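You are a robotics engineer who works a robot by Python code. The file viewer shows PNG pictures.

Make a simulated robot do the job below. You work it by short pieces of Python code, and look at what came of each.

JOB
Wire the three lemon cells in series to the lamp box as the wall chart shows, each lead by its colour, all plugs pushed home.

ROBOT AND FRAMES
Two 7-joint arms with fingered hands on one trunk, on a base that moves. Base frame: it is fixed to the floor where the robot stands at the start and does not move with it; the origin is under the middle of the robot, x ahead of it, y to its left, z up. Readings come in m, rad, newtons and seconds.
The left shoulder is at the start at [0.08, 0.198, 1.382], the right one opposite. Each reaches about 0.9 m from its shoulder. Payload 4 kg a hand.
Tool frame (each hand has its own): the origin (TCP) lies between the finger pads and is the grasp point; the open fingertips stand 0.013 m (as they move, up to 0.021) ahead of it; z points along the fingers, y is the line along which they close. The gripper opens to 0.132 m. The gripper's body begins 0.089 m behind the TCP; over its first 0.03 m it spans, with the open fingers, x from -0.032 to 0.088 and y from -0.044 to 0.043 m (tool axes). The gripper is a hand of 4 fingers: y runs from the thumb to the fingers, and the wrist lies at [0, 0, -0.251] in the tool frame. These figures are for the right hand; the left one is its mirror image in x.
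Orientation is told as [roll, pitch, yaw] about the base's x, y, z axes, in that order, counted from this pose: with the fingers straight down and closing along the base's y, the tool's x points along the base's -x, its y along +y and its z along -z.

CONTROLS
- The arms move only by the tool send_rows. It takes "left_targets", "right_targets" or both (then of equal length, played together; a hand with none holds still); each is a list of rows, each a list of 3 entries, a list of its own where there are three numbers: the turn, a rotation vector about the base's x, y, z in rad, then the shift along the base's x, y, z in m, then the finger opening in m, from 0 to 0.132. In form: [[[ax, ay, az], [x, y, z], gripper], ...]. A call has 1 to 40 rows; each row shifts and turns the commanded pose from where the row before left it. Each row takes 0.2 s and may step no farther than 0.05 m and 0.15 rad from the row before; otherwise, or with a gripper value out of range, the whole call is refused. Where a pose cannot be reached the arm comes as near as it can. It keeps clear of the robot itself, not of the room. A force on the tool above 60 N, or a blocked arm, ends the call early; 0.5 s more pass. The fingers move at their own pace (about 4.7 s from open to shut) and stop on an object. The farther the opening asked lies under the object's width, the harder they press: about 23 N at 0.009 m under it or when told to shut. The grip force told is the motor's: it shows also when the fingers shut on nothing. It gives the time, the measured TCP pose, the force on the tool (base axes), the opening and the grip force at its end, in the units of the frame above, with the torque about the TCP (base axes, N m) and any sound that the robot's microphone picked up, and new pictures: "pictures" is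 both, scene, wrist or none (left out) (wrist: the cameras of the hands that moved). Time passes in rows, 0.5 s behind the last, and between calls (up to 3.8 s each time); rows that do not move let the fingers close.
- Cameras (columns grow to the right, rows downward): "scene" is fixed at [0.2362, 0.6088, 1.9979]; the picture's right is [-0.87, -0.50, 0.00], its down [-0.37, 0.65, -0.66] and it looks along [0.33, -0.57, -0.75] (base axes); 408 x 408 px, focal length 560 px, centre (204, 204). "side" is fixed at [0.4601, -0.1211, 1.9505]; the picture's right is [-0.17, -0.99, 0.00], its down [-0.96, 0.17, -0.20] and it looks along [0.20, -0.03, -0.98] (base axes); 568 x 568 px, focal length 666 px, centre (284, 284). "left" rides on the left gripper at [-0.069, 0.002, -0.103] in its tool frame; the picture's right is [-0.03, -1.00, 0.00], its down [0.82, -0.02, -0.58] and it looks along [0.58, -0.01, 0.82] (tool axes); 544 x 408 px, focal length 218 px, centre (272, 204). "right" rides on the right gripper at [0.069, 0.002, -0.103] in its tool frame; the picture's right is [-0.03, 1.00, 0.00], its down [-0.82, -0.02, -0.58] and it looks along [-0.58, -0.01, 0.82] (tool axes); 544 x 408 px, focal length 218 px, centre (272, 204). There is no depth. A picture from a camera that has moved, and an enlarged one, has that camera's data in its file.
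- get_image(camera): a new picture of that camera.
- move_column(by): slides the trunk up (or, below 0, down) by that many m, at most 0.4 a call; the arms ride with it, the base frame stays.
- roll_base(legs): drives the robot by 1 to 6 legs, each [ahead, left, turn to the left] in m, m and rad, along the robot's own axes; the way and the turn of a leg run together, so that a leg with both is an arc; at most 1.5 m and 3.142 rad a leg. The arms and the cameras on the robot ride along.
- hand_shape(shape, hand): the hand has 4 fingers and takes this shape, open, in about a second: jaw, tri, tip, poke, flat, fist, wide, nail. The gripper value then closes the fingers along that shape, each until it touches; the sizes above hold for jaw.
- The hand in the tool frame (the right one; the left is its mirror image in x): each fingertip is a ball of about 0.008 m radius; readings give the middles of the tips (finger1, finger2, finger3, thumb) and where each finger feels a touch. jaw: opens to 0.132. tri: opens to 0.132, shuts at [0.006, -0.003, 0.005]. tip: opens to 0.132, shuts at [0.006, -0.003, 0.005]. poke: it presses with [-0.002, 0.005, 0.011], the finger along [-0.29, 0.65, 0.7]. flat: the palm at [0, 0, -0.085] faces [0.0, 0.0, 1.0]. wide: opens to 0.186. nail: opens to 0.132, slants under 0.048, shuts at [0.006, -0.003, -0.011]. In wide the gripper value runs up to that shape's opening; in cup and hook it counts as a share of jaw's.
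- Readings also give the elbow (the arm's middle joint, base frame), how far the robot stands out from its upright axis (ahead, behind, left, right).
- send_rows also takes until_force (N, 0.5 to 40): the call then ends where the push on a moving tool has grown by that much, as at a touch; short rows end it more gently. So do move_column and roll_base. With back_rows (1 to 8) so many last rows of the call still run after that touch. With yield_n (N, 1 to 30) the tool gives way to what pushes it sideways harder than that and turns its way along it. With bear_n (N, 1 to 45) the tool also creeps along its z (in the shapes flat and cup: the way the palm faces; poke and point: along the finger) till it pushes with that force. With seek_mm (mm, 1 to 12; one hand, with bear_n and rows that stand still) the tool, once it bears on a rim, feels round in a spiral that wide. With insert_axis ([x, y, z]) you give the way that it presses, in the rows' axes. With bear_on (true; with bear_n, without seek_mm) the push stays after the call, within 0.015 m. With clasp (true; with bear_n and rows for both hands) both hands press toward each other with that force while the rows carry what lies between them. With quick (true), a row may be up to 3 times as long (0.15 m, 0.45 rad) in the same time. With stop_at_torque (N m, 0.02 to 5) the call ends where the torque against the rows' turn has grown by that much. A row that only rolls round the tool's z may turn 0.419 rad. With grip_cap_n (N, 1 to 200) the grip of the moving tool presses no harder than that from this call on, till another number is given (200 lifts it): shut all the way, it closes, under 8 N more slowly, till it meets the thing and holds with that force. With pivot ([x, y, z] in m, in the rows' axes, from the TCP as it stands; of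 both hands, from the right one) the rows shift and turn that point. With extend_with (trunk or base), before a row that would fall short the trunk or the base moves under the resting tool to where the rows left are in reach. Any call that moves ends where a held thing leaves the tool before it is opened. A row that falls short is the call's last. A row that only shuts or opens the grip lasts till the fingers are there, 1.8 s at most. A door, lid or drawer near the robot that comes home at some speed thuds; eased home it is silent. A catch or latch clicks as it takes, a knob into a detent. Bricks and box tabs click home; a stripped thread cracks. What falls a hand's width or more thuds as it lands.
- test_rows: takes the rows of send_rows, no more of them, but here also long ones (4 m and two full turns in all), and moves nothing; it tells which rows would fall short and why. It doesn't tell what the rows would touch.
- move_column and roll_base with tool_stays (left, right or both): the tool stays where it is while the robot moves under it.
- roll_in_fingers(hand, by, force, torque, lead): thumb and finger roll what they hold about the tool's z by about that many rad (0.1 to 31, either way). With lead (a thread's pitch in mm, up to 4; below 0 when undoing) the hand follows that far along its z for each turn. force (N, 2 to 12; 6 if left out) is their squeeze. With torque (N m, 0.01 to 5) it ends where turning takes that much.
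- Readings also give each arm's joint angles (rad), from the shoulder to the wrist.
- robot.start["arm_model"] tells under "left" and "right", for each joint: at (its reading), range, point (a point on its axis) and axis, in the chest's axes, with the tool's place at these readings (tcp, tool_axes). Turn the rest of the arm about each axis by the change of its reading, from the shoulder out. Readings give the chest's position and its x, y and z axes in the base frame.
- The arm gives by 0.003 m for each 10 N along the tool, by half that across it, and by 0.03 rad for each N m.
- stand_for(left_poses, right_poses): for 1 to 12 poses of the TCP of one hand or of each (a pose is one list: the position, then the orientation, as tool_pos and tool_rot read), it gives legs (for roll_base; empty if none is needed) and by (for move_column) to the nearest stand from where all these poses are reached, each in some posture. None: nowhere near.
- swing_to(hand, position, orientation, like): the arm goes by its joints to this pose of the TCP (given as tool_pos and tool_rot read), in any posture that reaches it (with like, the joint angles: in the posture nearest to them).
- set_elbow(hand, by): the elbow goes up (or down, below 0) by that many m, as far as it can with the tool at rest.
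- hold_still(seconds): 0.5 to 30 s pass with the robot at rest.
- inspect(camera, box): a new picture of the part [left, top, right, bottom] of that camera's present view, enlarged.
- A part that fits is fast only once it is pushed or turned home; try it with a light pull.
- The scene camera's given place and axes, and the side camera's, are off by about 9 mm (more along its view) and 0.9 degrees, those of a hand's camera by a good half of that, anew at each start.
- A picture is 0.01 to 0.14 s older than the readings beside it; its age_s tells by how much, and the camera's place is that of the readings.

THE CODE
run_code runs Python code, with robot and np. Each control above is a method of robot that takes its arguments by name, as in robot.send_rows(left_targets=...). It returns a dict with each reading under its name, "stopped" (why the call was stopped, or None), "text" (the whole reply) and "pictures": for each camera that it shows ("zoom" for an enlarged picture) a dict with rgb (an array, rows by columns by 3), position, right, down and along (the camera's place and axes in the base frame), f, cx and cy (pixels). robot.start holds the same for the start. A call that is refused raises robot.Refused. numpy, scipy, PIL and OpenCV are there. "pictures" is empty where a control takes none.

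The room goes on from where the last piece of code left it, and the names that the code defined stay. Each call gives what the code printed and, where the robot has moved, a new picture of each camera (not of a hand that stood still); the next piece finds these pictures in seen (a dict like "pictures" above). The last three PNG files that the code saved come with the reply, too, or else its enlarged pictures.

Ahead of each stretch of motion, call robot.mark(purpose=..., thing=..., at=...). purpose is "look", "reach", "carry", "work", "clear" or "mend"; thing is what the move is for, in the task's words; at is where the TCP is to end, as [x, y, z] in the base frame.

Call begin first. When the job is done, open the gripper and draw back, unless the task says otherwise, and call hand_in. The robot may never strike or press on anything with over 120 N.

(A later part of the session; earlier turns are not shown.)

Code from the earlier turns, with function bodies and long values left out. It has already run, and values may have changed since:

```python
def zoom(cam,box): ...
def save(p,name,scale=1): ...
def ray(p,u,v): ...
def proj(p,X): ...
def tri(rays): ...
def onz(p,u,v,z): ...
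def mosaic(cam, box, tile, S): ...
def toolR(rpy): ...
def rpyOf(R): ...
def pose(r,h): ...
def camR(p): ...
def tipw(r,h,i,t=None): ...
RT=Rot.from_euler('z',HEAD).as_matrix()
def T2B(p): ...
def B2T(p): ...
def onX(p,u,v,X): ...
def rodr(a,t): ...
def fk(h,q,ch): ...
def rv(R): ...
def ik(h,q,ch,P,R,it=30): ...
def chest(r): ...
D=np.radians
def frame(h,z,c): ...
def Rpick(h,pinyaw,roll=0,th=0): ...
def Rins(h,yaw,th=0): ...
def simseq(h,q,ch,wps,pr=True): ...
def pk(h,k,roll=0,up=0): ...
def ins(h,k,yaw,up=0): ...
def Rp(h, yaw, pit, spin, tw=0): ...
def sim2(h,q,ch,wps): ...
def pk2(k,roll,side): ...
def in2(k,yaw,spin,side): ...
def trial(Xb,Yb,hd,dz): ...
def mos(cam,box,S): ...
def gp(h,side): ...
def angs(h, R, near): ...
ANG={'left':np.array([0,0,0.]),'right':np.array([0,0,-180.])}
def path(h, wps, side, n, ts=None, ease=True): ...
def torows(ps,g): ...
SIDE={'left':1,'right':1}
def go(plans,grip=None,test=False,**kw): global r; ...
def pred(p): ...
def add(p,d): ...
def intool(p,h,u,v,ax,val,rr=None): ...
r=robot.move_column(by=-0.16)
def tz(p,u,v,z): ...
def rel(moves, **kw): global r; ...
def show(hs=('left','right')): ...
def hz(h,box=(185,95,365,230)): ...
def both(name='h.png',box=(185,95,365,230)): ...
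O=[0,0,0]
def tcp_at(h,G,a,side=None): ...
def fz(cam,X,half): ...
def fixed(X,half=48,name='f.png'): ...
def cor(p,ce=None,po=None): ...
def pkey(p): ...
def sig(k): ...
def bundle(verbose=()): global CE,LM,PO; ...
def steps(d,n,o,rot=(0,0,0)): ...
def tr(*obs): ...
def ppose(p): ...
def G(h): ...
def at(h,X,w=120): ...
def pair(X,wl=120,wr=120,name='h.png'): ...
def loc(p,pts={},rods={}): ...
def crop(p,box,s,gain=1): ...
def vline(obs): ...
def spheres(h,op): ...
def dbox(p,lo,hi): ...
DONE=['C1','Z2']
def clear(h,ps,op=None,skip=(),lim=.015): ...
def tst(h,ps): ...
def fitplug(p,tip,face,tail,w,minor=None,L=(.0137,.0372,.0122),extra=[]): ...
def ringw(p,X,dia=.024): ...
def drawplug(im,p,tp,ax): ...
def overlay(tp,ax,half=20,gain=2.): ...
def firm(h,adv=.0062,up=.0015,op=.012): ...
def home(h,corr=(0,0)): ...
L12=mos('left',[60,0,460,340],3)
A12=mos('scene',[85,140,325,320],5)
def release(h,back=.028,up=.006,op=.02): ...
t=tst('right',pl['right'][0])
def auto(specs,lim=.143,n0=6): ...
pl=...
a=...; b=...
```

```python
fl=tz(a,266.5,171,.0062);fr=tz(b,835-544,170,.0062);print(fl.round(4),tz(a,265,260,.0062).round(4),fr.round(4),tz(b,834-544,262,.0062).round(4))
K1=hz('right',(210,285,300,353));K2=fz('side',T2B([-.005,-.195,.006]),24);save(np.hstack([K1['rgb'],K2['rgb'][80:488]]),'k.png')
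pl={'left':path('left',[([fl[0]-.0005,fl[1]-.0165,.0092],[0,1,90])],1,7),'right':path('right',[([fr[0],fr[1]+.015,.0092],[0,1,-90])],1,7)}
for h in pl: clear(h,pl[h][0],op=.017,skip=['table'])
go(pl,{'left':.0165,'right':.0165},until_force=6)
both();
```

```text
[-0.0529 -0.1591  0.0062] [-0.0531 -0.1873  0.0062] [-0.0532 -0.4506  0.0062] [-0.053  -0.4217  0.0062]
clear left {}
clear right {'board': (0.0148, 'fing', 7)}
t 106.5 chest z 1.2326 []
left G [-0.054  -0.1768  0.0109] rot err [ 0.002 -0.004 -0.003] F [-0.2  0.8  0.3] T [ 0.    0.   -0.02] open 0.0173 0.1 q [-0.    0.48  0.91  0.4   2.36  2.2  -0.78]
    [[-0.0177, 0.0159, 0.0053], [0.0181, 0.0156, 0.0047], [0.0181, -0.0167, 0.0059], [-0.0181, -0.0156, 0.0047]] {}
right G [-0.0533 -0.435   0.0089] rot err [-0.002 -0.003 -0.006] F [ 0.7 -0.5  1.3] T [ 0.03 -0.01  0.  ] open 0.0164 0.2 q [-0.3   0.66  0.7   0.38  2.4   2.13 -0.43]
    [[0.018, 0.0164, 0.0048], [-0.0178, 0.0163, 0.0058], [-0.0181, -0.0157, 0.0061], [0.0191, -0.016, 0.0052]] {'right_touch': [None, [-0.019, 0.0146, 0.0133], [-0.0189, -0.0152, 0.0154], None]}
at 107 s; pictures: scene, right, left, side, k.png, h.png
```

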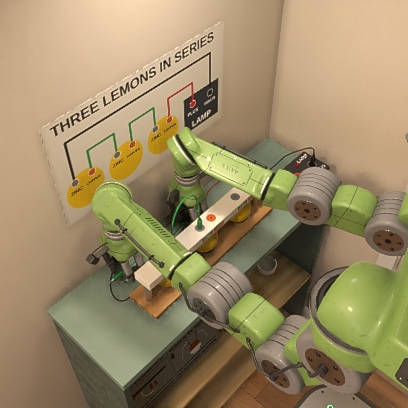

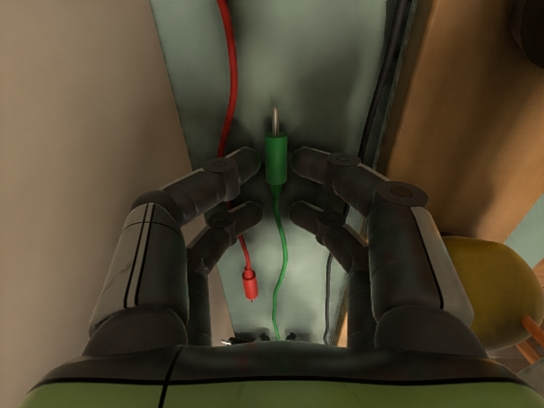

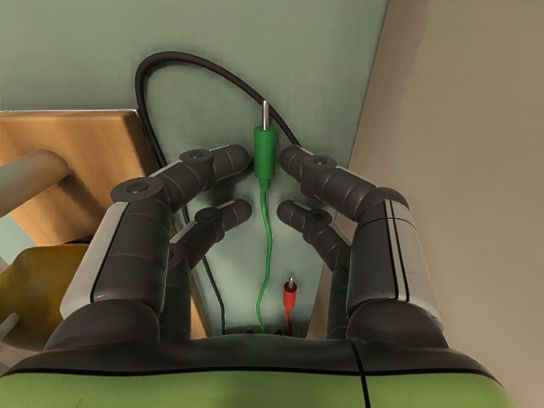

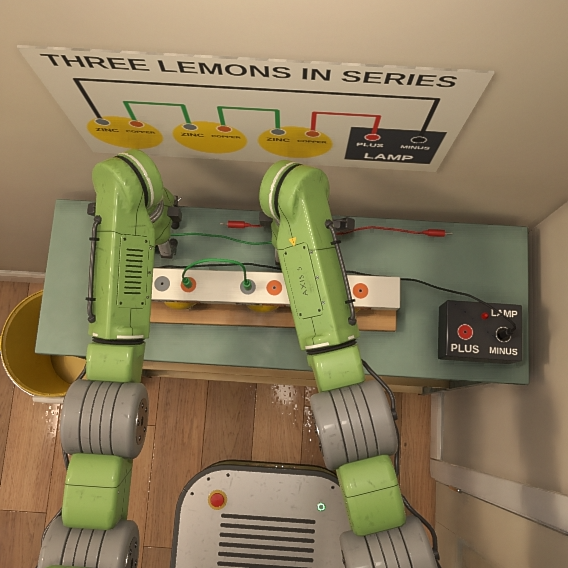

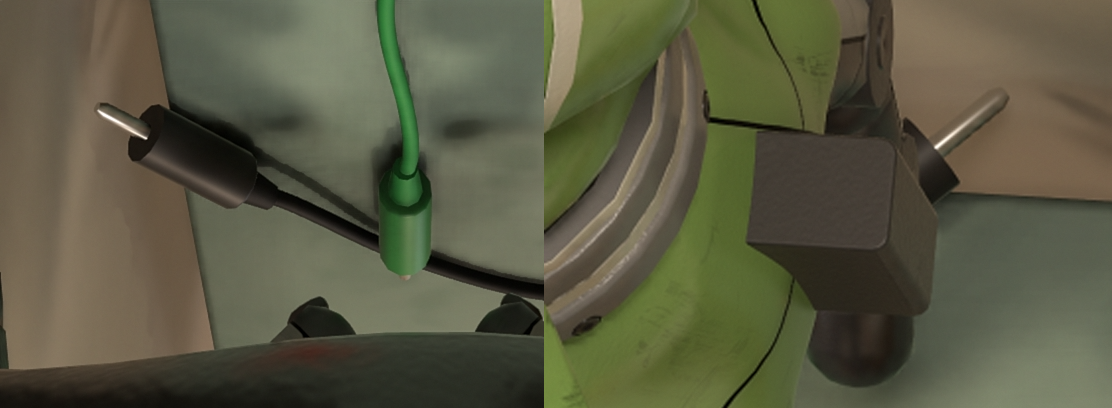

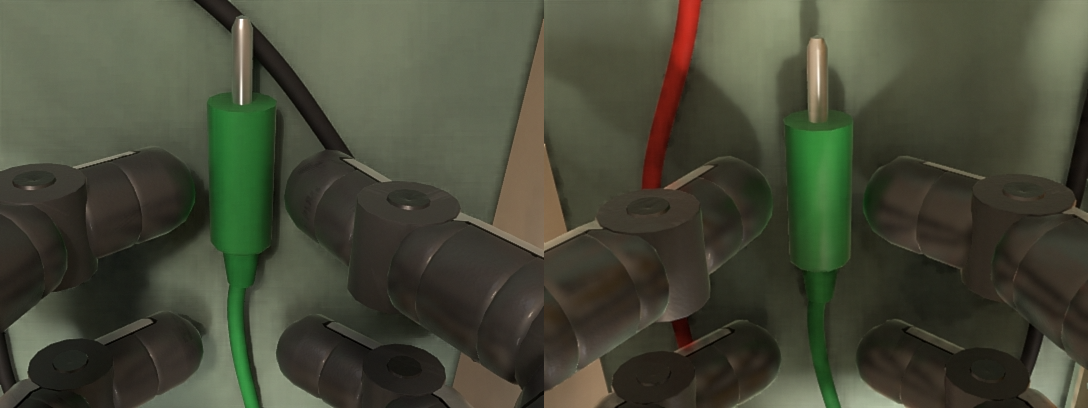

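```python
rel({'left':[([.0003,0,-.0016],.0165),(O,.003),(O,.003),(O,.003)],'right':[(O,.0165),(O,.003),(O,.003),(O,.003)]})
if min(r['left_gripper_force'],r['right_gripper_force'])>4.5:
    robot.mark(purpose='carry',thing='back green lead',at=tcp_at('right',B2T(LM['Z3'])+[-.005,-.001,.026],[8,90,-180]))
    go({'left':path('left',[([-.055,-.18,.05],[0,2,90])],1,6),'right':path('right',[([-.055,-.435,.05],[0,2,-90])],1,6)})
both();
```

```text
t 108.3 chest z 1.2325 []
left G [-0.0516 -0.1762  0.0089] rot err [ 0.007 -0.005 -0.005] F [1.4 0.  3.1] T [ 0.14 -0.05 -0.04] open 0.0072 11.5 q [-0.    0.48  0.9   0.4   2.36  2.19 -0.77]
    [[-0.0179, 0.0091, 0.0053], [0.0184, 0.0052, 0.0027], [0.0181, -0.0055, 0.0031], [-0.0188, -0.0107, 0.0052]] {'left_mean force': [1.53, -0.6, 3.44], 'left_touch': [[-0.0195, 0.0037, 0.0075], None, None, [-0.0179, -0.007, 0.0064]]}
right G [-0.0535 -0.4349  0.0088] rot err [-0.004 -0.003 -0.006] F [-0.8 -0.2  1.5] T [-0.03 -0.01 -0.02] open 0.0061 8.1 q [-0.3   0.66  0.7   0.38  2.4   2.13 -0.43]
    [[0.018, 0.0122, 0.0055], [-0.0175, 0.0069, 0.0045], [-0.0175, -0.0068, 0.004], [0.0189, -0.01, 0.0051]] {'right_mean force': [-0.32, 0.21, 1.95], 'right_touch': [[0.0176, 0.0069, 0.0075], None, None, [0.0185, -0.005, 0.0062]]}
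t 110.7 chest z 1.2325 []
left G [-0.057  -0.1817  0.0494] rot err [-0.005  0.01   0.006] F [-0.5 -0.5  1. ] T [-0.02 -0.    0.01] open 0.0046 4.3 q [-0.01  0.48  1.01  0.37  2.3   2.31 -0.83]
    [[-0.0178, 0.0103, 0.0053], [0.018, 0.0061, 0.0032], [0.0178, -0.0063, 0.0043], [-0.0188, -0.0107, 0.0052]] {'left_touch': [[-0.0188, 0.0047, 0.008], None, None, [-0.0185, -0.006, 0.0071]]}
right G [-0.0561 -0.4365  0.0485] rot err [ 0.003 -0.001  0.003] F [0.7 0.7 0.1] T [-0.02  0.01 -0.02] open 0.0053 4.8 q [-0.3   0.64  0.83  0.36  2.33  2.24 -0.51]
    [[0.018, 0.0122, 0.0055], [-0.0182, 0.0066, 0.0033], [-0.0175, -0.0068, 0.004], [0.0187, -0.0106, 0.0044]] {'right_touch': [[0.0175, 0.0059, 0.0068], None, None, [0.0185, -0.0047, 0.0065]]}
at 111 s; pictures: scene, right, left, side, h.png
```

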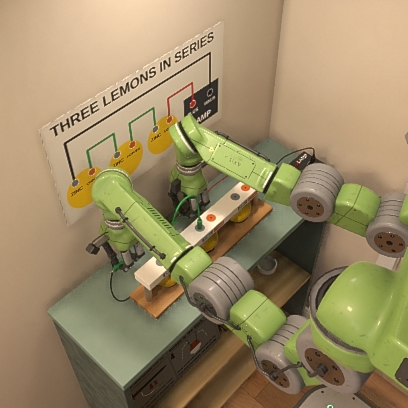

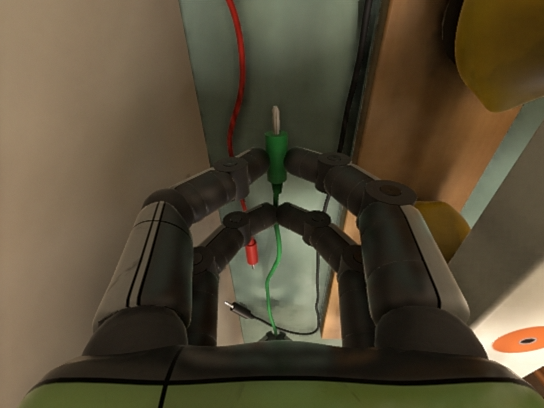

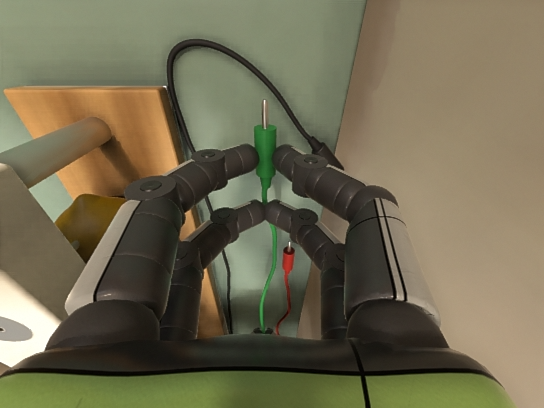

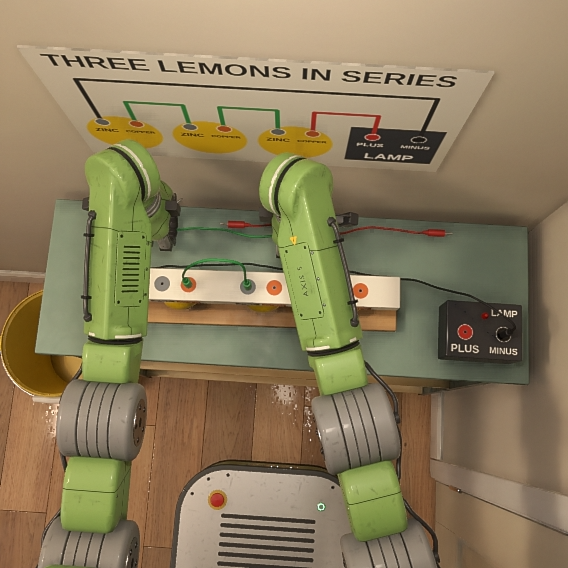

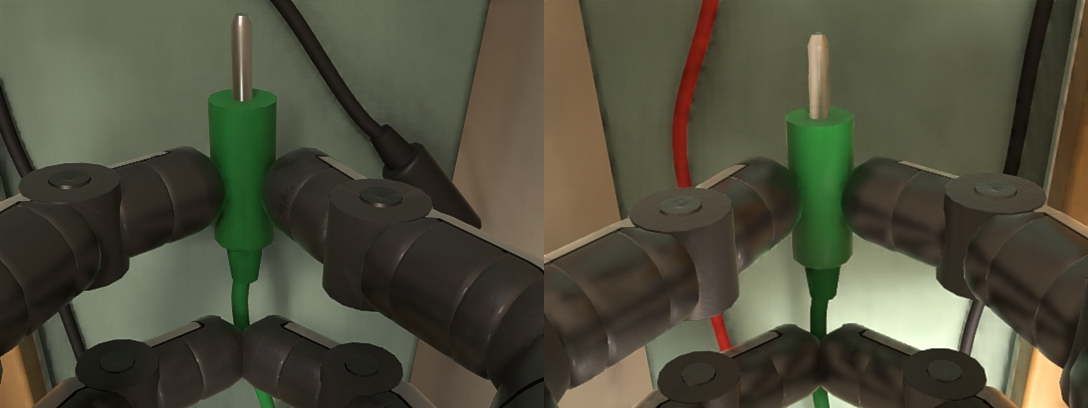

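```python
def hov(k,yaw,z=.067,off=.0053): return B2T(LM[k])-off*np.array([np.cos(D(yaw)),np.sin(D(yaw)),0])+[0,0,z]
ts=[.27,.55,.8,1]
pl=auto({'left':([([-.068,-.205,.21],[0,16,95]),([-.10,-.31,.295],[2,46,125]),([-.15,-.388,.275],[6,76,163]),(hov('C2',8,.067),[8,90,180])],ts),
         'right':([([-.068,-.445,.21],[0,16,-95]),([-.11,-.51,.295],[0,46,-125]),([-.18,-.542,.275],[0,76,-163]),([-.208,-.545,.189],[0,90,-180])],ts)})
for h in pl: clear(h,pl[h][0])
go(pl,test=True)
print(np.round([np.linalg.norm(a_[0]-b_[0]) for a_,b_ in zip(pl['left'][0],pl['right'][0])],3))
```

```text
rows 29
clear left {'Z2': (0.0132, 'fing', 27), 'C1Z2': (0.0092, 'fing', 26)}
clear right {}
max step 0.141 0.025 every row is in reach
left fingertips at the last pose, as now bent (base frame): [[0.652, -0.147, 1.035], [0.651, -0.144, 1.071], [0.653, -0.131, 1.071], [0.654, -0.126, 1.034]]
right fingertips at the last pose, as now bent (base frame): [[0.576, -0.263, 1.04], [0.574, -0.268, 1.076], [0.571, -0.281, 1.076], [0.571, -0.286, 1.039]]
[0.219 0.219 0.218 0.217 0.215 0.213 0.211 0.208 0.205 0.202 0.198 0.193
 0.189 0.184 0.18  0.175 0.17  0.165 0.16  0.154 0.15  0.147 0.146 0.147
 0.149 0.151 0.153 0.155 0.156 0.157]
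at 111 s; pictures: scene, side
```

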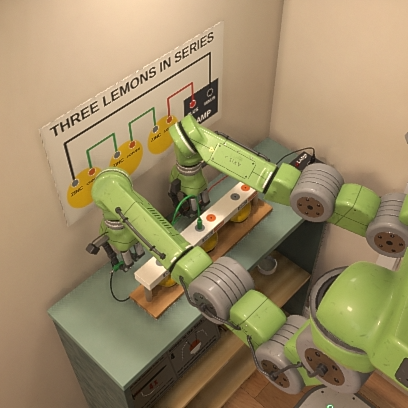

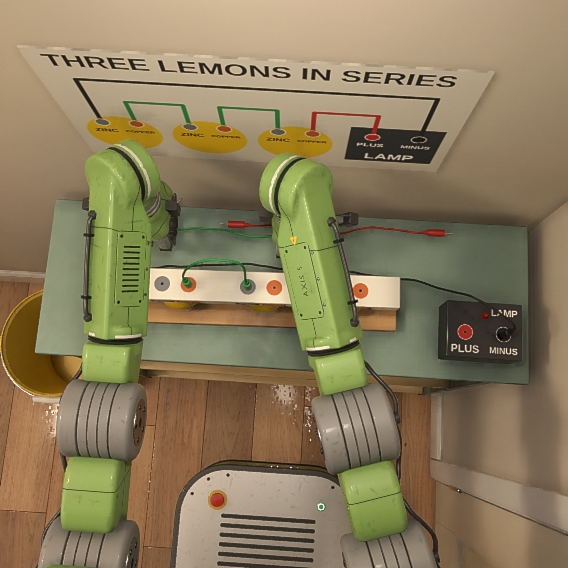

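```python
robot.mark(purpose='carry',thing='back green lead to copper socket of lemon 2',at=tcp_at('left',hov('C2',8,.028),[8,90,180]))
go(pl)
L13=mos('left',[0,0,480,200],3);R13=mos('right',[64,0,544,200],3);save(np.vstack([L13['rgb'],R13['rgb']]),'lr.png');pred(L13);pred(R13)
```

```text
t 117.8 chest z 1.2296 []
left G [-0.1637 -0.3933  0.1843] rot err [0.005 0.    0.004] F [-0.2  0.3  0.2] T [-0.   -0.04  0.  ] open 0.0045 4.4 q [-0.86 -0.28  0.56  1.87  1.53  1.3   2.12]
    [[-0.0178, 0.0103, 0.0053], [0.0181, 0.0041, 0.0043], [0.018, -0.0058, 0.0042], [-0.0188, -0.0107, 0.0052]] {'left_touch': [[-0.0189, 0.0053, 0.0074], None, None, [-0.0187, -0.0056, 0.0067]]}
right G [-0.2062 -0.5472  0.1896] rot err [-0.    -0.     0.001] F [ 0.6 -0.8 -0.2] T [-0.03  0.01 -0.04] open 0.0053 4.8 q [-0.26 -0.73  0.47  2.37  2.49  0.68  1.8 ]
    [[0.018, 0.0122, 0.0055], [-0.0182, 0.0066, 0.0033], [-0.0175, -0.0068, 0.004], [0.0187, -0.0106, 0.0044]] {'right_touch': [[0.0183, 0.0061, 0.0069], None, None, [0.0196, -0.005, 0.0068]]}
left {'Z2': [1066.0, 29.0], 'C2': [787.0, 16.0], 'chZ1': [1175.0, 517.0], 'chM': [368.0, 561.0], 'chZ3': [757.0, 539.0], 'aRt': [1015.0, 316.0], 'aRf': [1002.0, 392.0]}
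right {'Z3': [968.0, 18.0], 'C3': [755.0, 23.0], 'barFR': [409.0, 2.0], 'barBR': [471.0, 37.0], 'chZ1': [1334.0, 489.0], 'chM': [585.0, 501.0], 'chZ3': [913.0, 495.0]}
at 118 s; pictures: scene, right, left, side, lr.png
```

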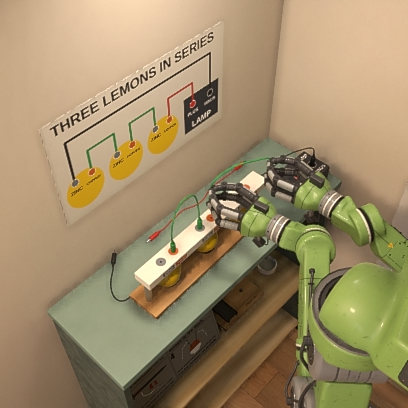

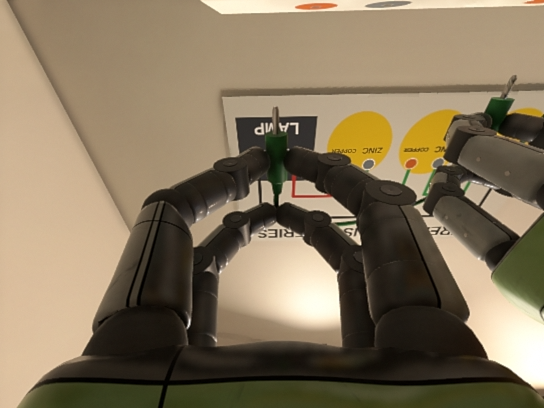

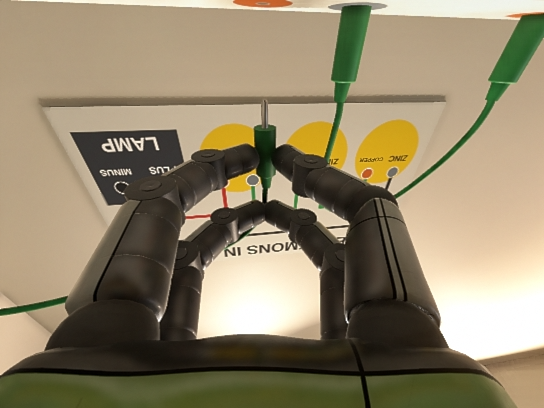

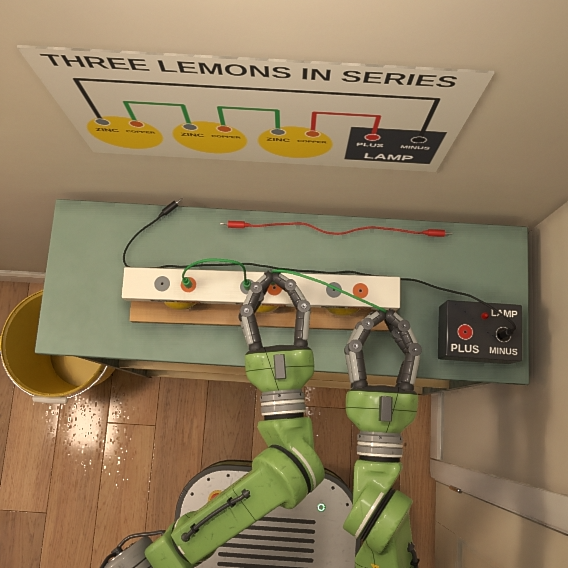

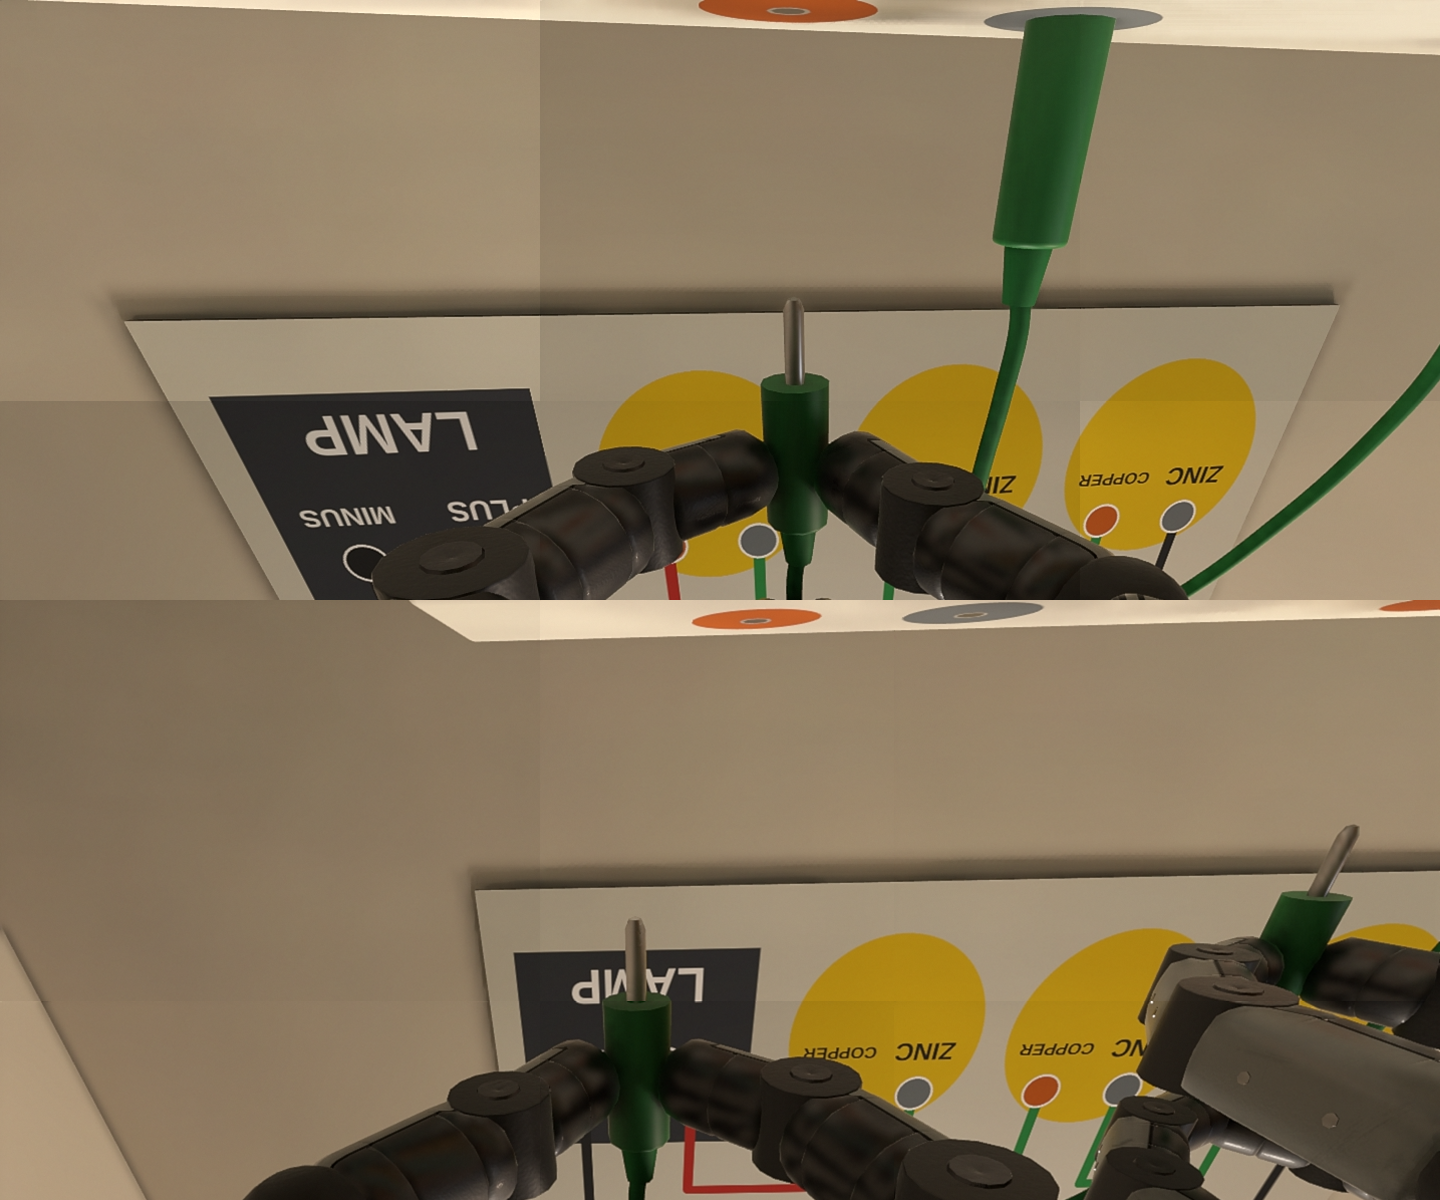

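```python
add(L13,{'C2':(789,11),'Z2':(1071,20),'chZ1':(1177.5,517),'chZ3':(758,541),'aBt':(793.5,300),'aBf':(795,383)})
add(R13,{'C3':(756,21),'Z3':(971,15),'chZ3':(913,493),'aBt':(1354,226),'aBf':(1317,296)})
bundle(['C2','Z3','C3','aBt','aBf'])
d=B2T(LM['C2'])-B2T(LM['aBt'])+[0,0,.003];print(d)
if np.abs(d[:2]).max()<.005:
    rel({'left':steps(d,6,.003,[-.004,0,0]),'right':steps([.010,.016,.002],6,.003)})
    a=hz('left',(124,0,404,210));b=at('right',LM['C2'],100);save(np.hstack([a['rgb'],b['rgb']]),'h.png')
```

```text
bad []
scene [-0.0074 -0.0022  0.0069  0.0005 -0.0025  0.0039] [0.0021 0.0019 0.0012 0.0014 0.0015 0.0011]
side [ 0.005  -0.0024 -0.0031 -0.0044 -0.0066  0.0016] [0.0015 0.0019 0.0007 0.0018 0.0014 0.001 ]
left [ 0.0038  0.0027 -0.004  -0.0068  0.0031  0.0039] [0.0004 0.0004 0.0005 0.0018 0.0017 0.0016]
right [-0.0029  0.0029 -0.0053  0.0007  0.004  -0.0079] [0.0004 0.0004 0.0004 0.0017 0.0013 0.0012]
C2 [-0.1573 -0.3931  0.1183] [0.0003 0.0003 0.0003]
Z3 [-0.155  -0.483   0.1183] [0.0003 0.0003 0.0003]
C3 [-0.154  -0.523   0.1183] [0.0004 0.0003 0.0003]
aBt [-0.1586 -0.3928  0.154 ] [0.0007 0.0003 0.0004]
aBf [-0.1584 -0.3925  0.1676] [0.0007 0.0003 0.0004]
[ 0.00122758 -0.00035475 -0.03265906]
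t 119.4 chest z 1.2296 []
left G [-0.1607 -0.3933  0.1515] rot err [ 0.003 -0.     0.001] F [ 1.  -0.9 -0.3] T [ 0.    0.   -0.02] open 0.0045 4.5 q [-0.86 -0.29  0.5   1.84  1.5   1.26  2.24]
    [[-0.0178, 0.0103, 0.0053], [0.0181, 0.0041, 0.0043], [0.018, -0.0058, 0.0042], [-0.0188, -0.0107, 0.0052]] {'left_touch': [[-0.019, 0.0051, 0.0064], None, None, [-0.0193, -0.0061, 0.0072]]}
right G [-0.1976 -0.5298  0.1913] rot err [0.001 0.002 0.003] F [-0.4 -0.1 -0.6] T [-0.02  0.01  0.02] open 0.0054 5.0 q [-0.34 -0.67  0.48  2.33  2.37  0.75  1.85]
    [[0.018, 0.0122, 0.0055], [-0.0182, 0.0066, 0.0033], [-0.0175, -0.0068, 0.004], [0.0187, -0.0106, 0.0044]] {'right_touch': [[0.0183, 0.0063, 0.0072], None, None, [0.0187, -0.005, 0.007]]}
at 120 s; pictures: scene, right, left, side, h.png
```

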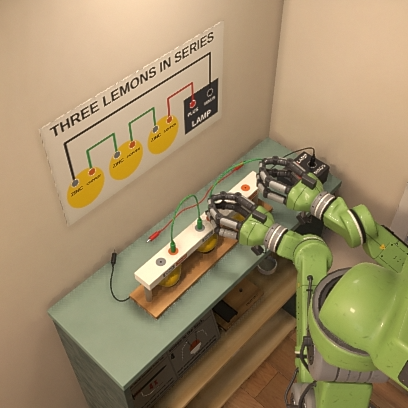

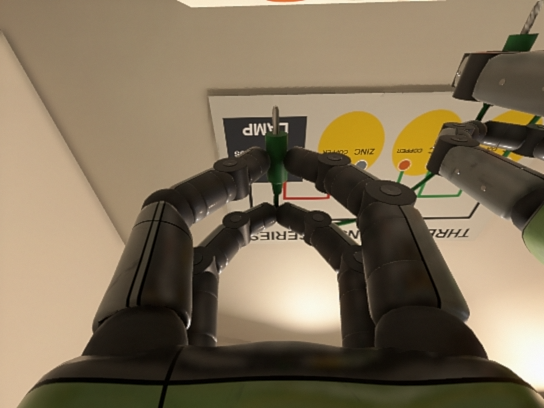

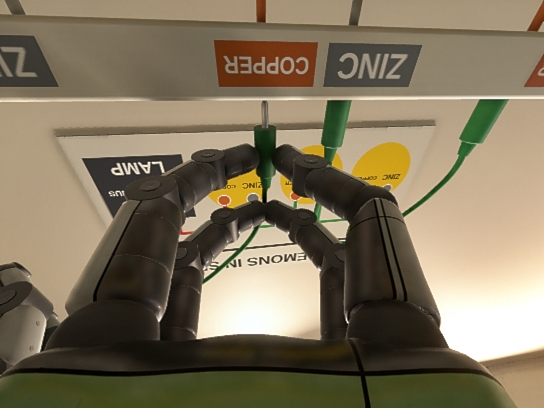

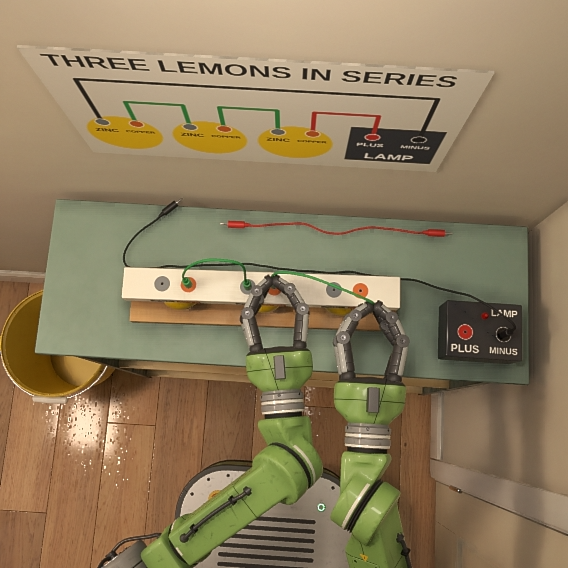

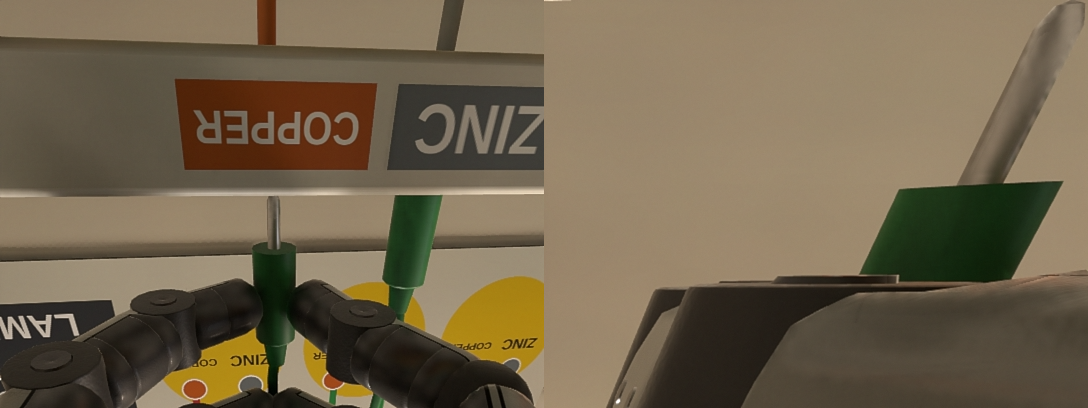

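```python
L14=mos('left',[0,0,544,140],2.5);R14=mos('right',[0,0,544,180],2.5);save(np.vstack([L14['rgb'],R14['rgb']]),'lr.png');pred(R14)
F6=overlay(B2T(LM['C2'])+[0,0,.003],np.array([0,0,1.]),gain=1.3)
```

```text
right {'Z3': [914.0, 1.0], 'C3': [724.0, 6.0], 'barBR': [482.0, 20.0], 'chZ1': [1261.0, 412.0], 'chM': [623.0, 422.0], 'chZ3': [903.0, 417.0], 'aBt': [1261.0, 190.0], 'aBf': [1230.0, 251.0]}
at 125 s; pictures: lr.png, f.png
```

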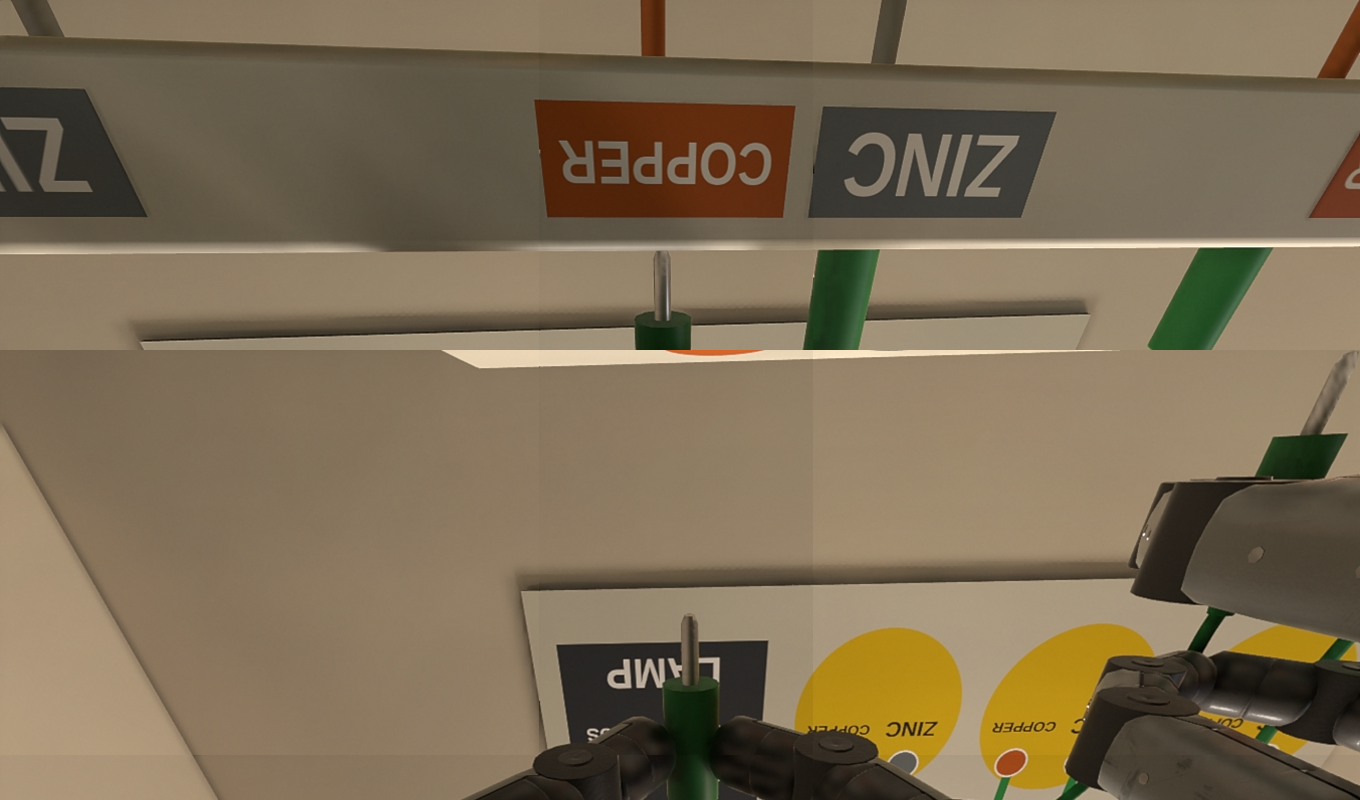

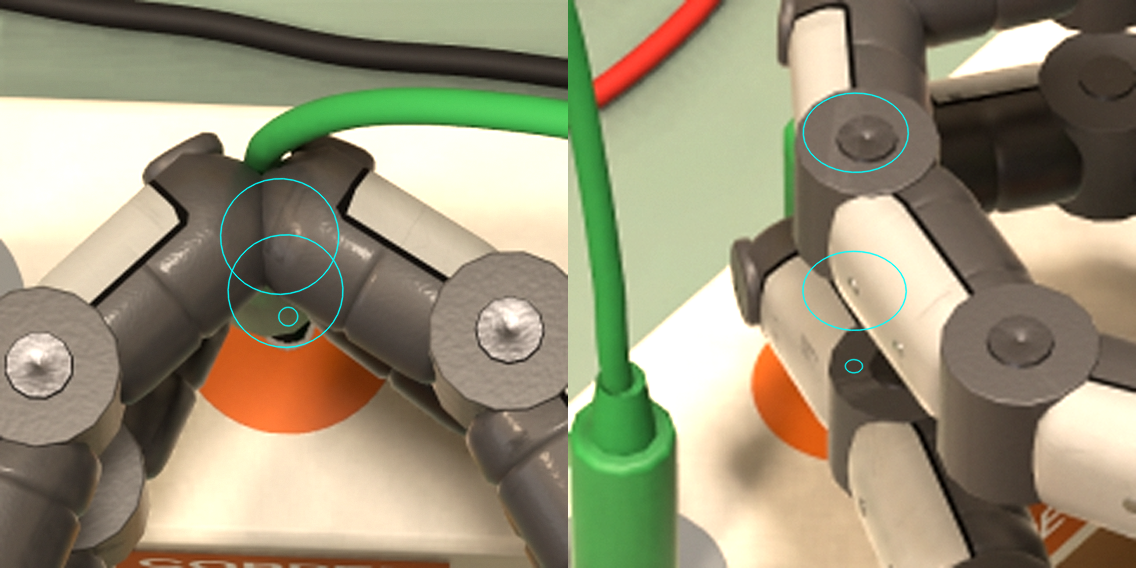

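```python
loc(L14,rods={'Z3':(39,19),'C2':(653,28),'Z2':(889,32),'C1':(1342,58)})
loc(R14,{'chZ3':(903,414),'barBR':(479,18)})
f1=tr((L14,663,319),(F6[0],274,282));t1=tr((L14,661.5,250),(R14,1352,2));f2=tr((L14,663,319),(R14,1311,86));C2q=B2T(LM['C2']);print(f1,t1,f2,C2q.round(4))
tp=(f1[0]-[.0002,.0002,.0137])*.7+t1[0]*.3;d=C2q-tp;print(d)
if np.abs(d[:2]).max()<.002:
    robot.mark(purpose='work',thing='green plug into copper socket of lemon 2',at=tcp_at('left',C2q+[0,0,.018],[8,90,180]))
    rel({'left':steps([d[0],d[1],-.001],2,.003)+steps([0,0,d[2]-.0035],4,.003)},until_force=2.5)
    F6=overlay(C2q+[0,0,-.004],np.array([0,0,1.]),gain=1.3)
    a=hz('left');b=hz('right',(444,0,544,75));save(np.hstack([a['rgb'],b['rgb']]),'h.png')
```

```text
loc left [ 0.      0.0005 -0.      0.0003 -0.      0.0005] [-0.1 -0.1  0.2 -0.2]
loc right [-0.0004  0.0001  0.0007  0.001  -0.0019  0.0002] [-0.2  0.9  0.5 -0.5]
(array([-0.1565, -0.3916,  0.1353]), array([0.0002, 0.0002])) (array([-0.1569, -0.3918,  0.1215]), array([0.0003, 0.0003])) (array([-0.1568, -0.3914,  0.1352]), array([0.0001, 0.0001])) [-0.1573 -0.3931  0.1183]
[-0.00056722 -0.00134064 -0.00324917]
t 126.3 chest z 1.2296 []
left G [-0.1616 -0.3947  0.1439] rot err [ 0.006 -0.001  0.001] F [-0.2 -0.   1.5] T [ 0.04 -0.03  0.02] open 0.0046 4.3 q [-0.86 -0.28  0.48  1.82  1.49  1.26  2.27]
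    [[-0.0178, 0.0103, 0.0053], [0.018, 0.0065, 0.0046], [0.0175, -0.0065, 0.0051], [-0.0188, -0.0107, 0.0052]] {'left_touch': [[-0.0187, 0.0051, 0.0068], None, None, [-0.019, -0.0068, 0.0068]]}
at 128 s; pictures: scene, right, left, side, f.png, h.png
```

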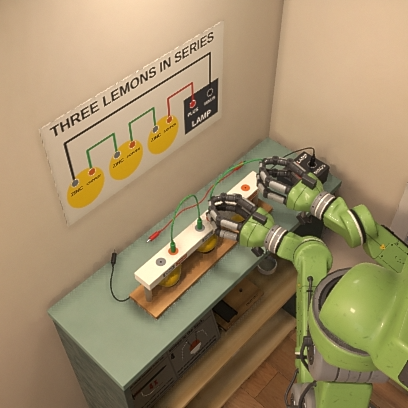

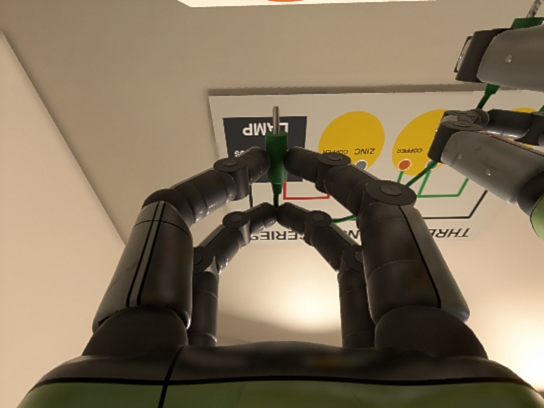

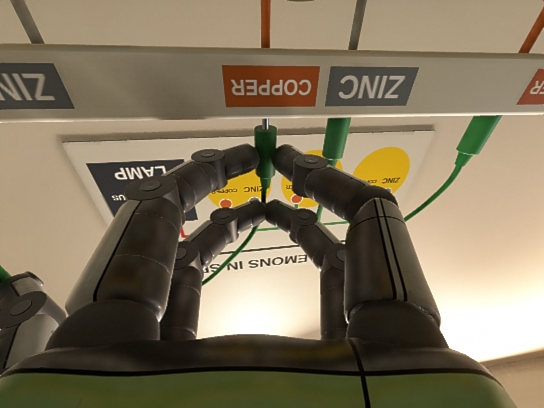

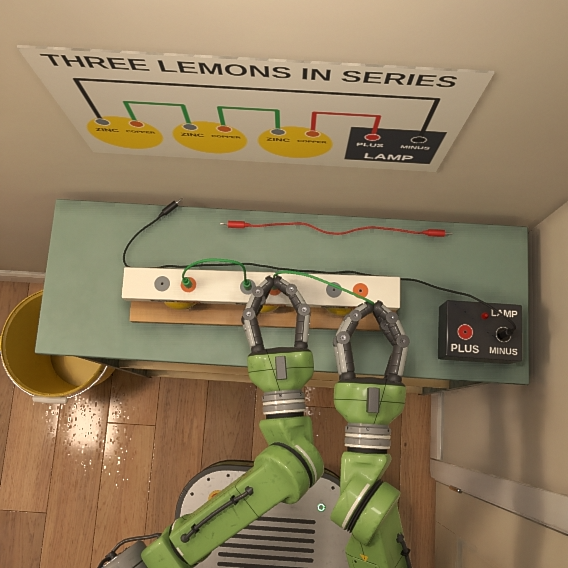

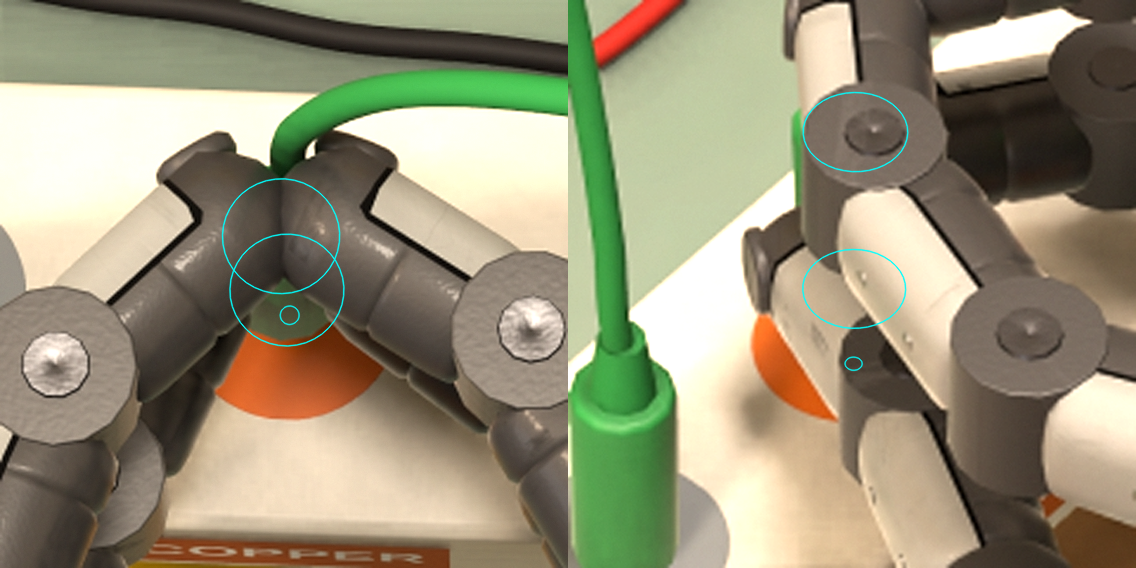

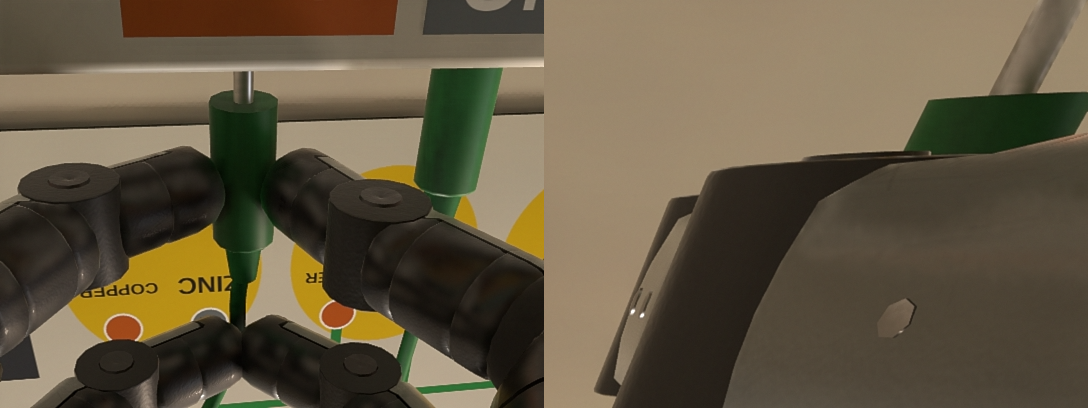

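```python
firm('left',adv=.0048,up=0)
F6=overlay(C2q+[0,0,-.004],np.array([0,0,1.]),gain=1.3)
a=hz('left')
if r['left_gripper_force']>18:
    home('left',(-.001,0))
b=hz('left');save(np.hstack([a['rgb'],b['rgb']]),'h.png')
```

```text
t 135.2 chest z 1.2296 []
left G [-0.1566 -0.3944  0.1452] rot err [ 0.004 -0.    -0.001] F [-0.3  0.4  0.7] T [ 0.01 -0.02 -0.01] open 0.0032 22.8 q [-0.85 -0.28  0.48  1.82  1.5   1.24  2.27]
    [[-0.0182, 0.0085, 0.0046], [0.0177, 0.0047, 0.006], [0.0184, -0.0047, 0.0058], [-0.0178, -0.0124, 0.0048]] {'left_mean force': [0.47, 0.58, 0.13], 'left_touch': [[-0.0187, 0.0052, 0.0055], None, None, [-0.0174, -0.0065, 0.0052]]}
t 139.2 chest z 1.2297 ['heard: snap', "stopped in row 13 (left hand): the force on the tool changed by as much as was asked; the commanded pose now lies on the row's line, as far along as the tool got"]
left G [-0.1586 -0.3949  0.1324] rot err [-0.002  0.002  0.009] F [-0.5  0.4  3.3] T [-0.01 -0.08 -0.01] open 0.0032 22.9 q [-0.86 -0.27  0.46  1.8   1.48  1.25  2.31]
    [[-0.0182, 0.0085, 0.0046], [0.0177, 0.0047, 0.006], [0.0182, -0.0047, 0.0051], [-0.0178, -0.0124, 0.0048]] {'left_touch': [[-0.0183, 0.0053, 0.005], None, None, [-0.0183, -0.0065, 0.005]]}
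at 139 s; pictures: scene, right, left, side, f.png, h.png
```

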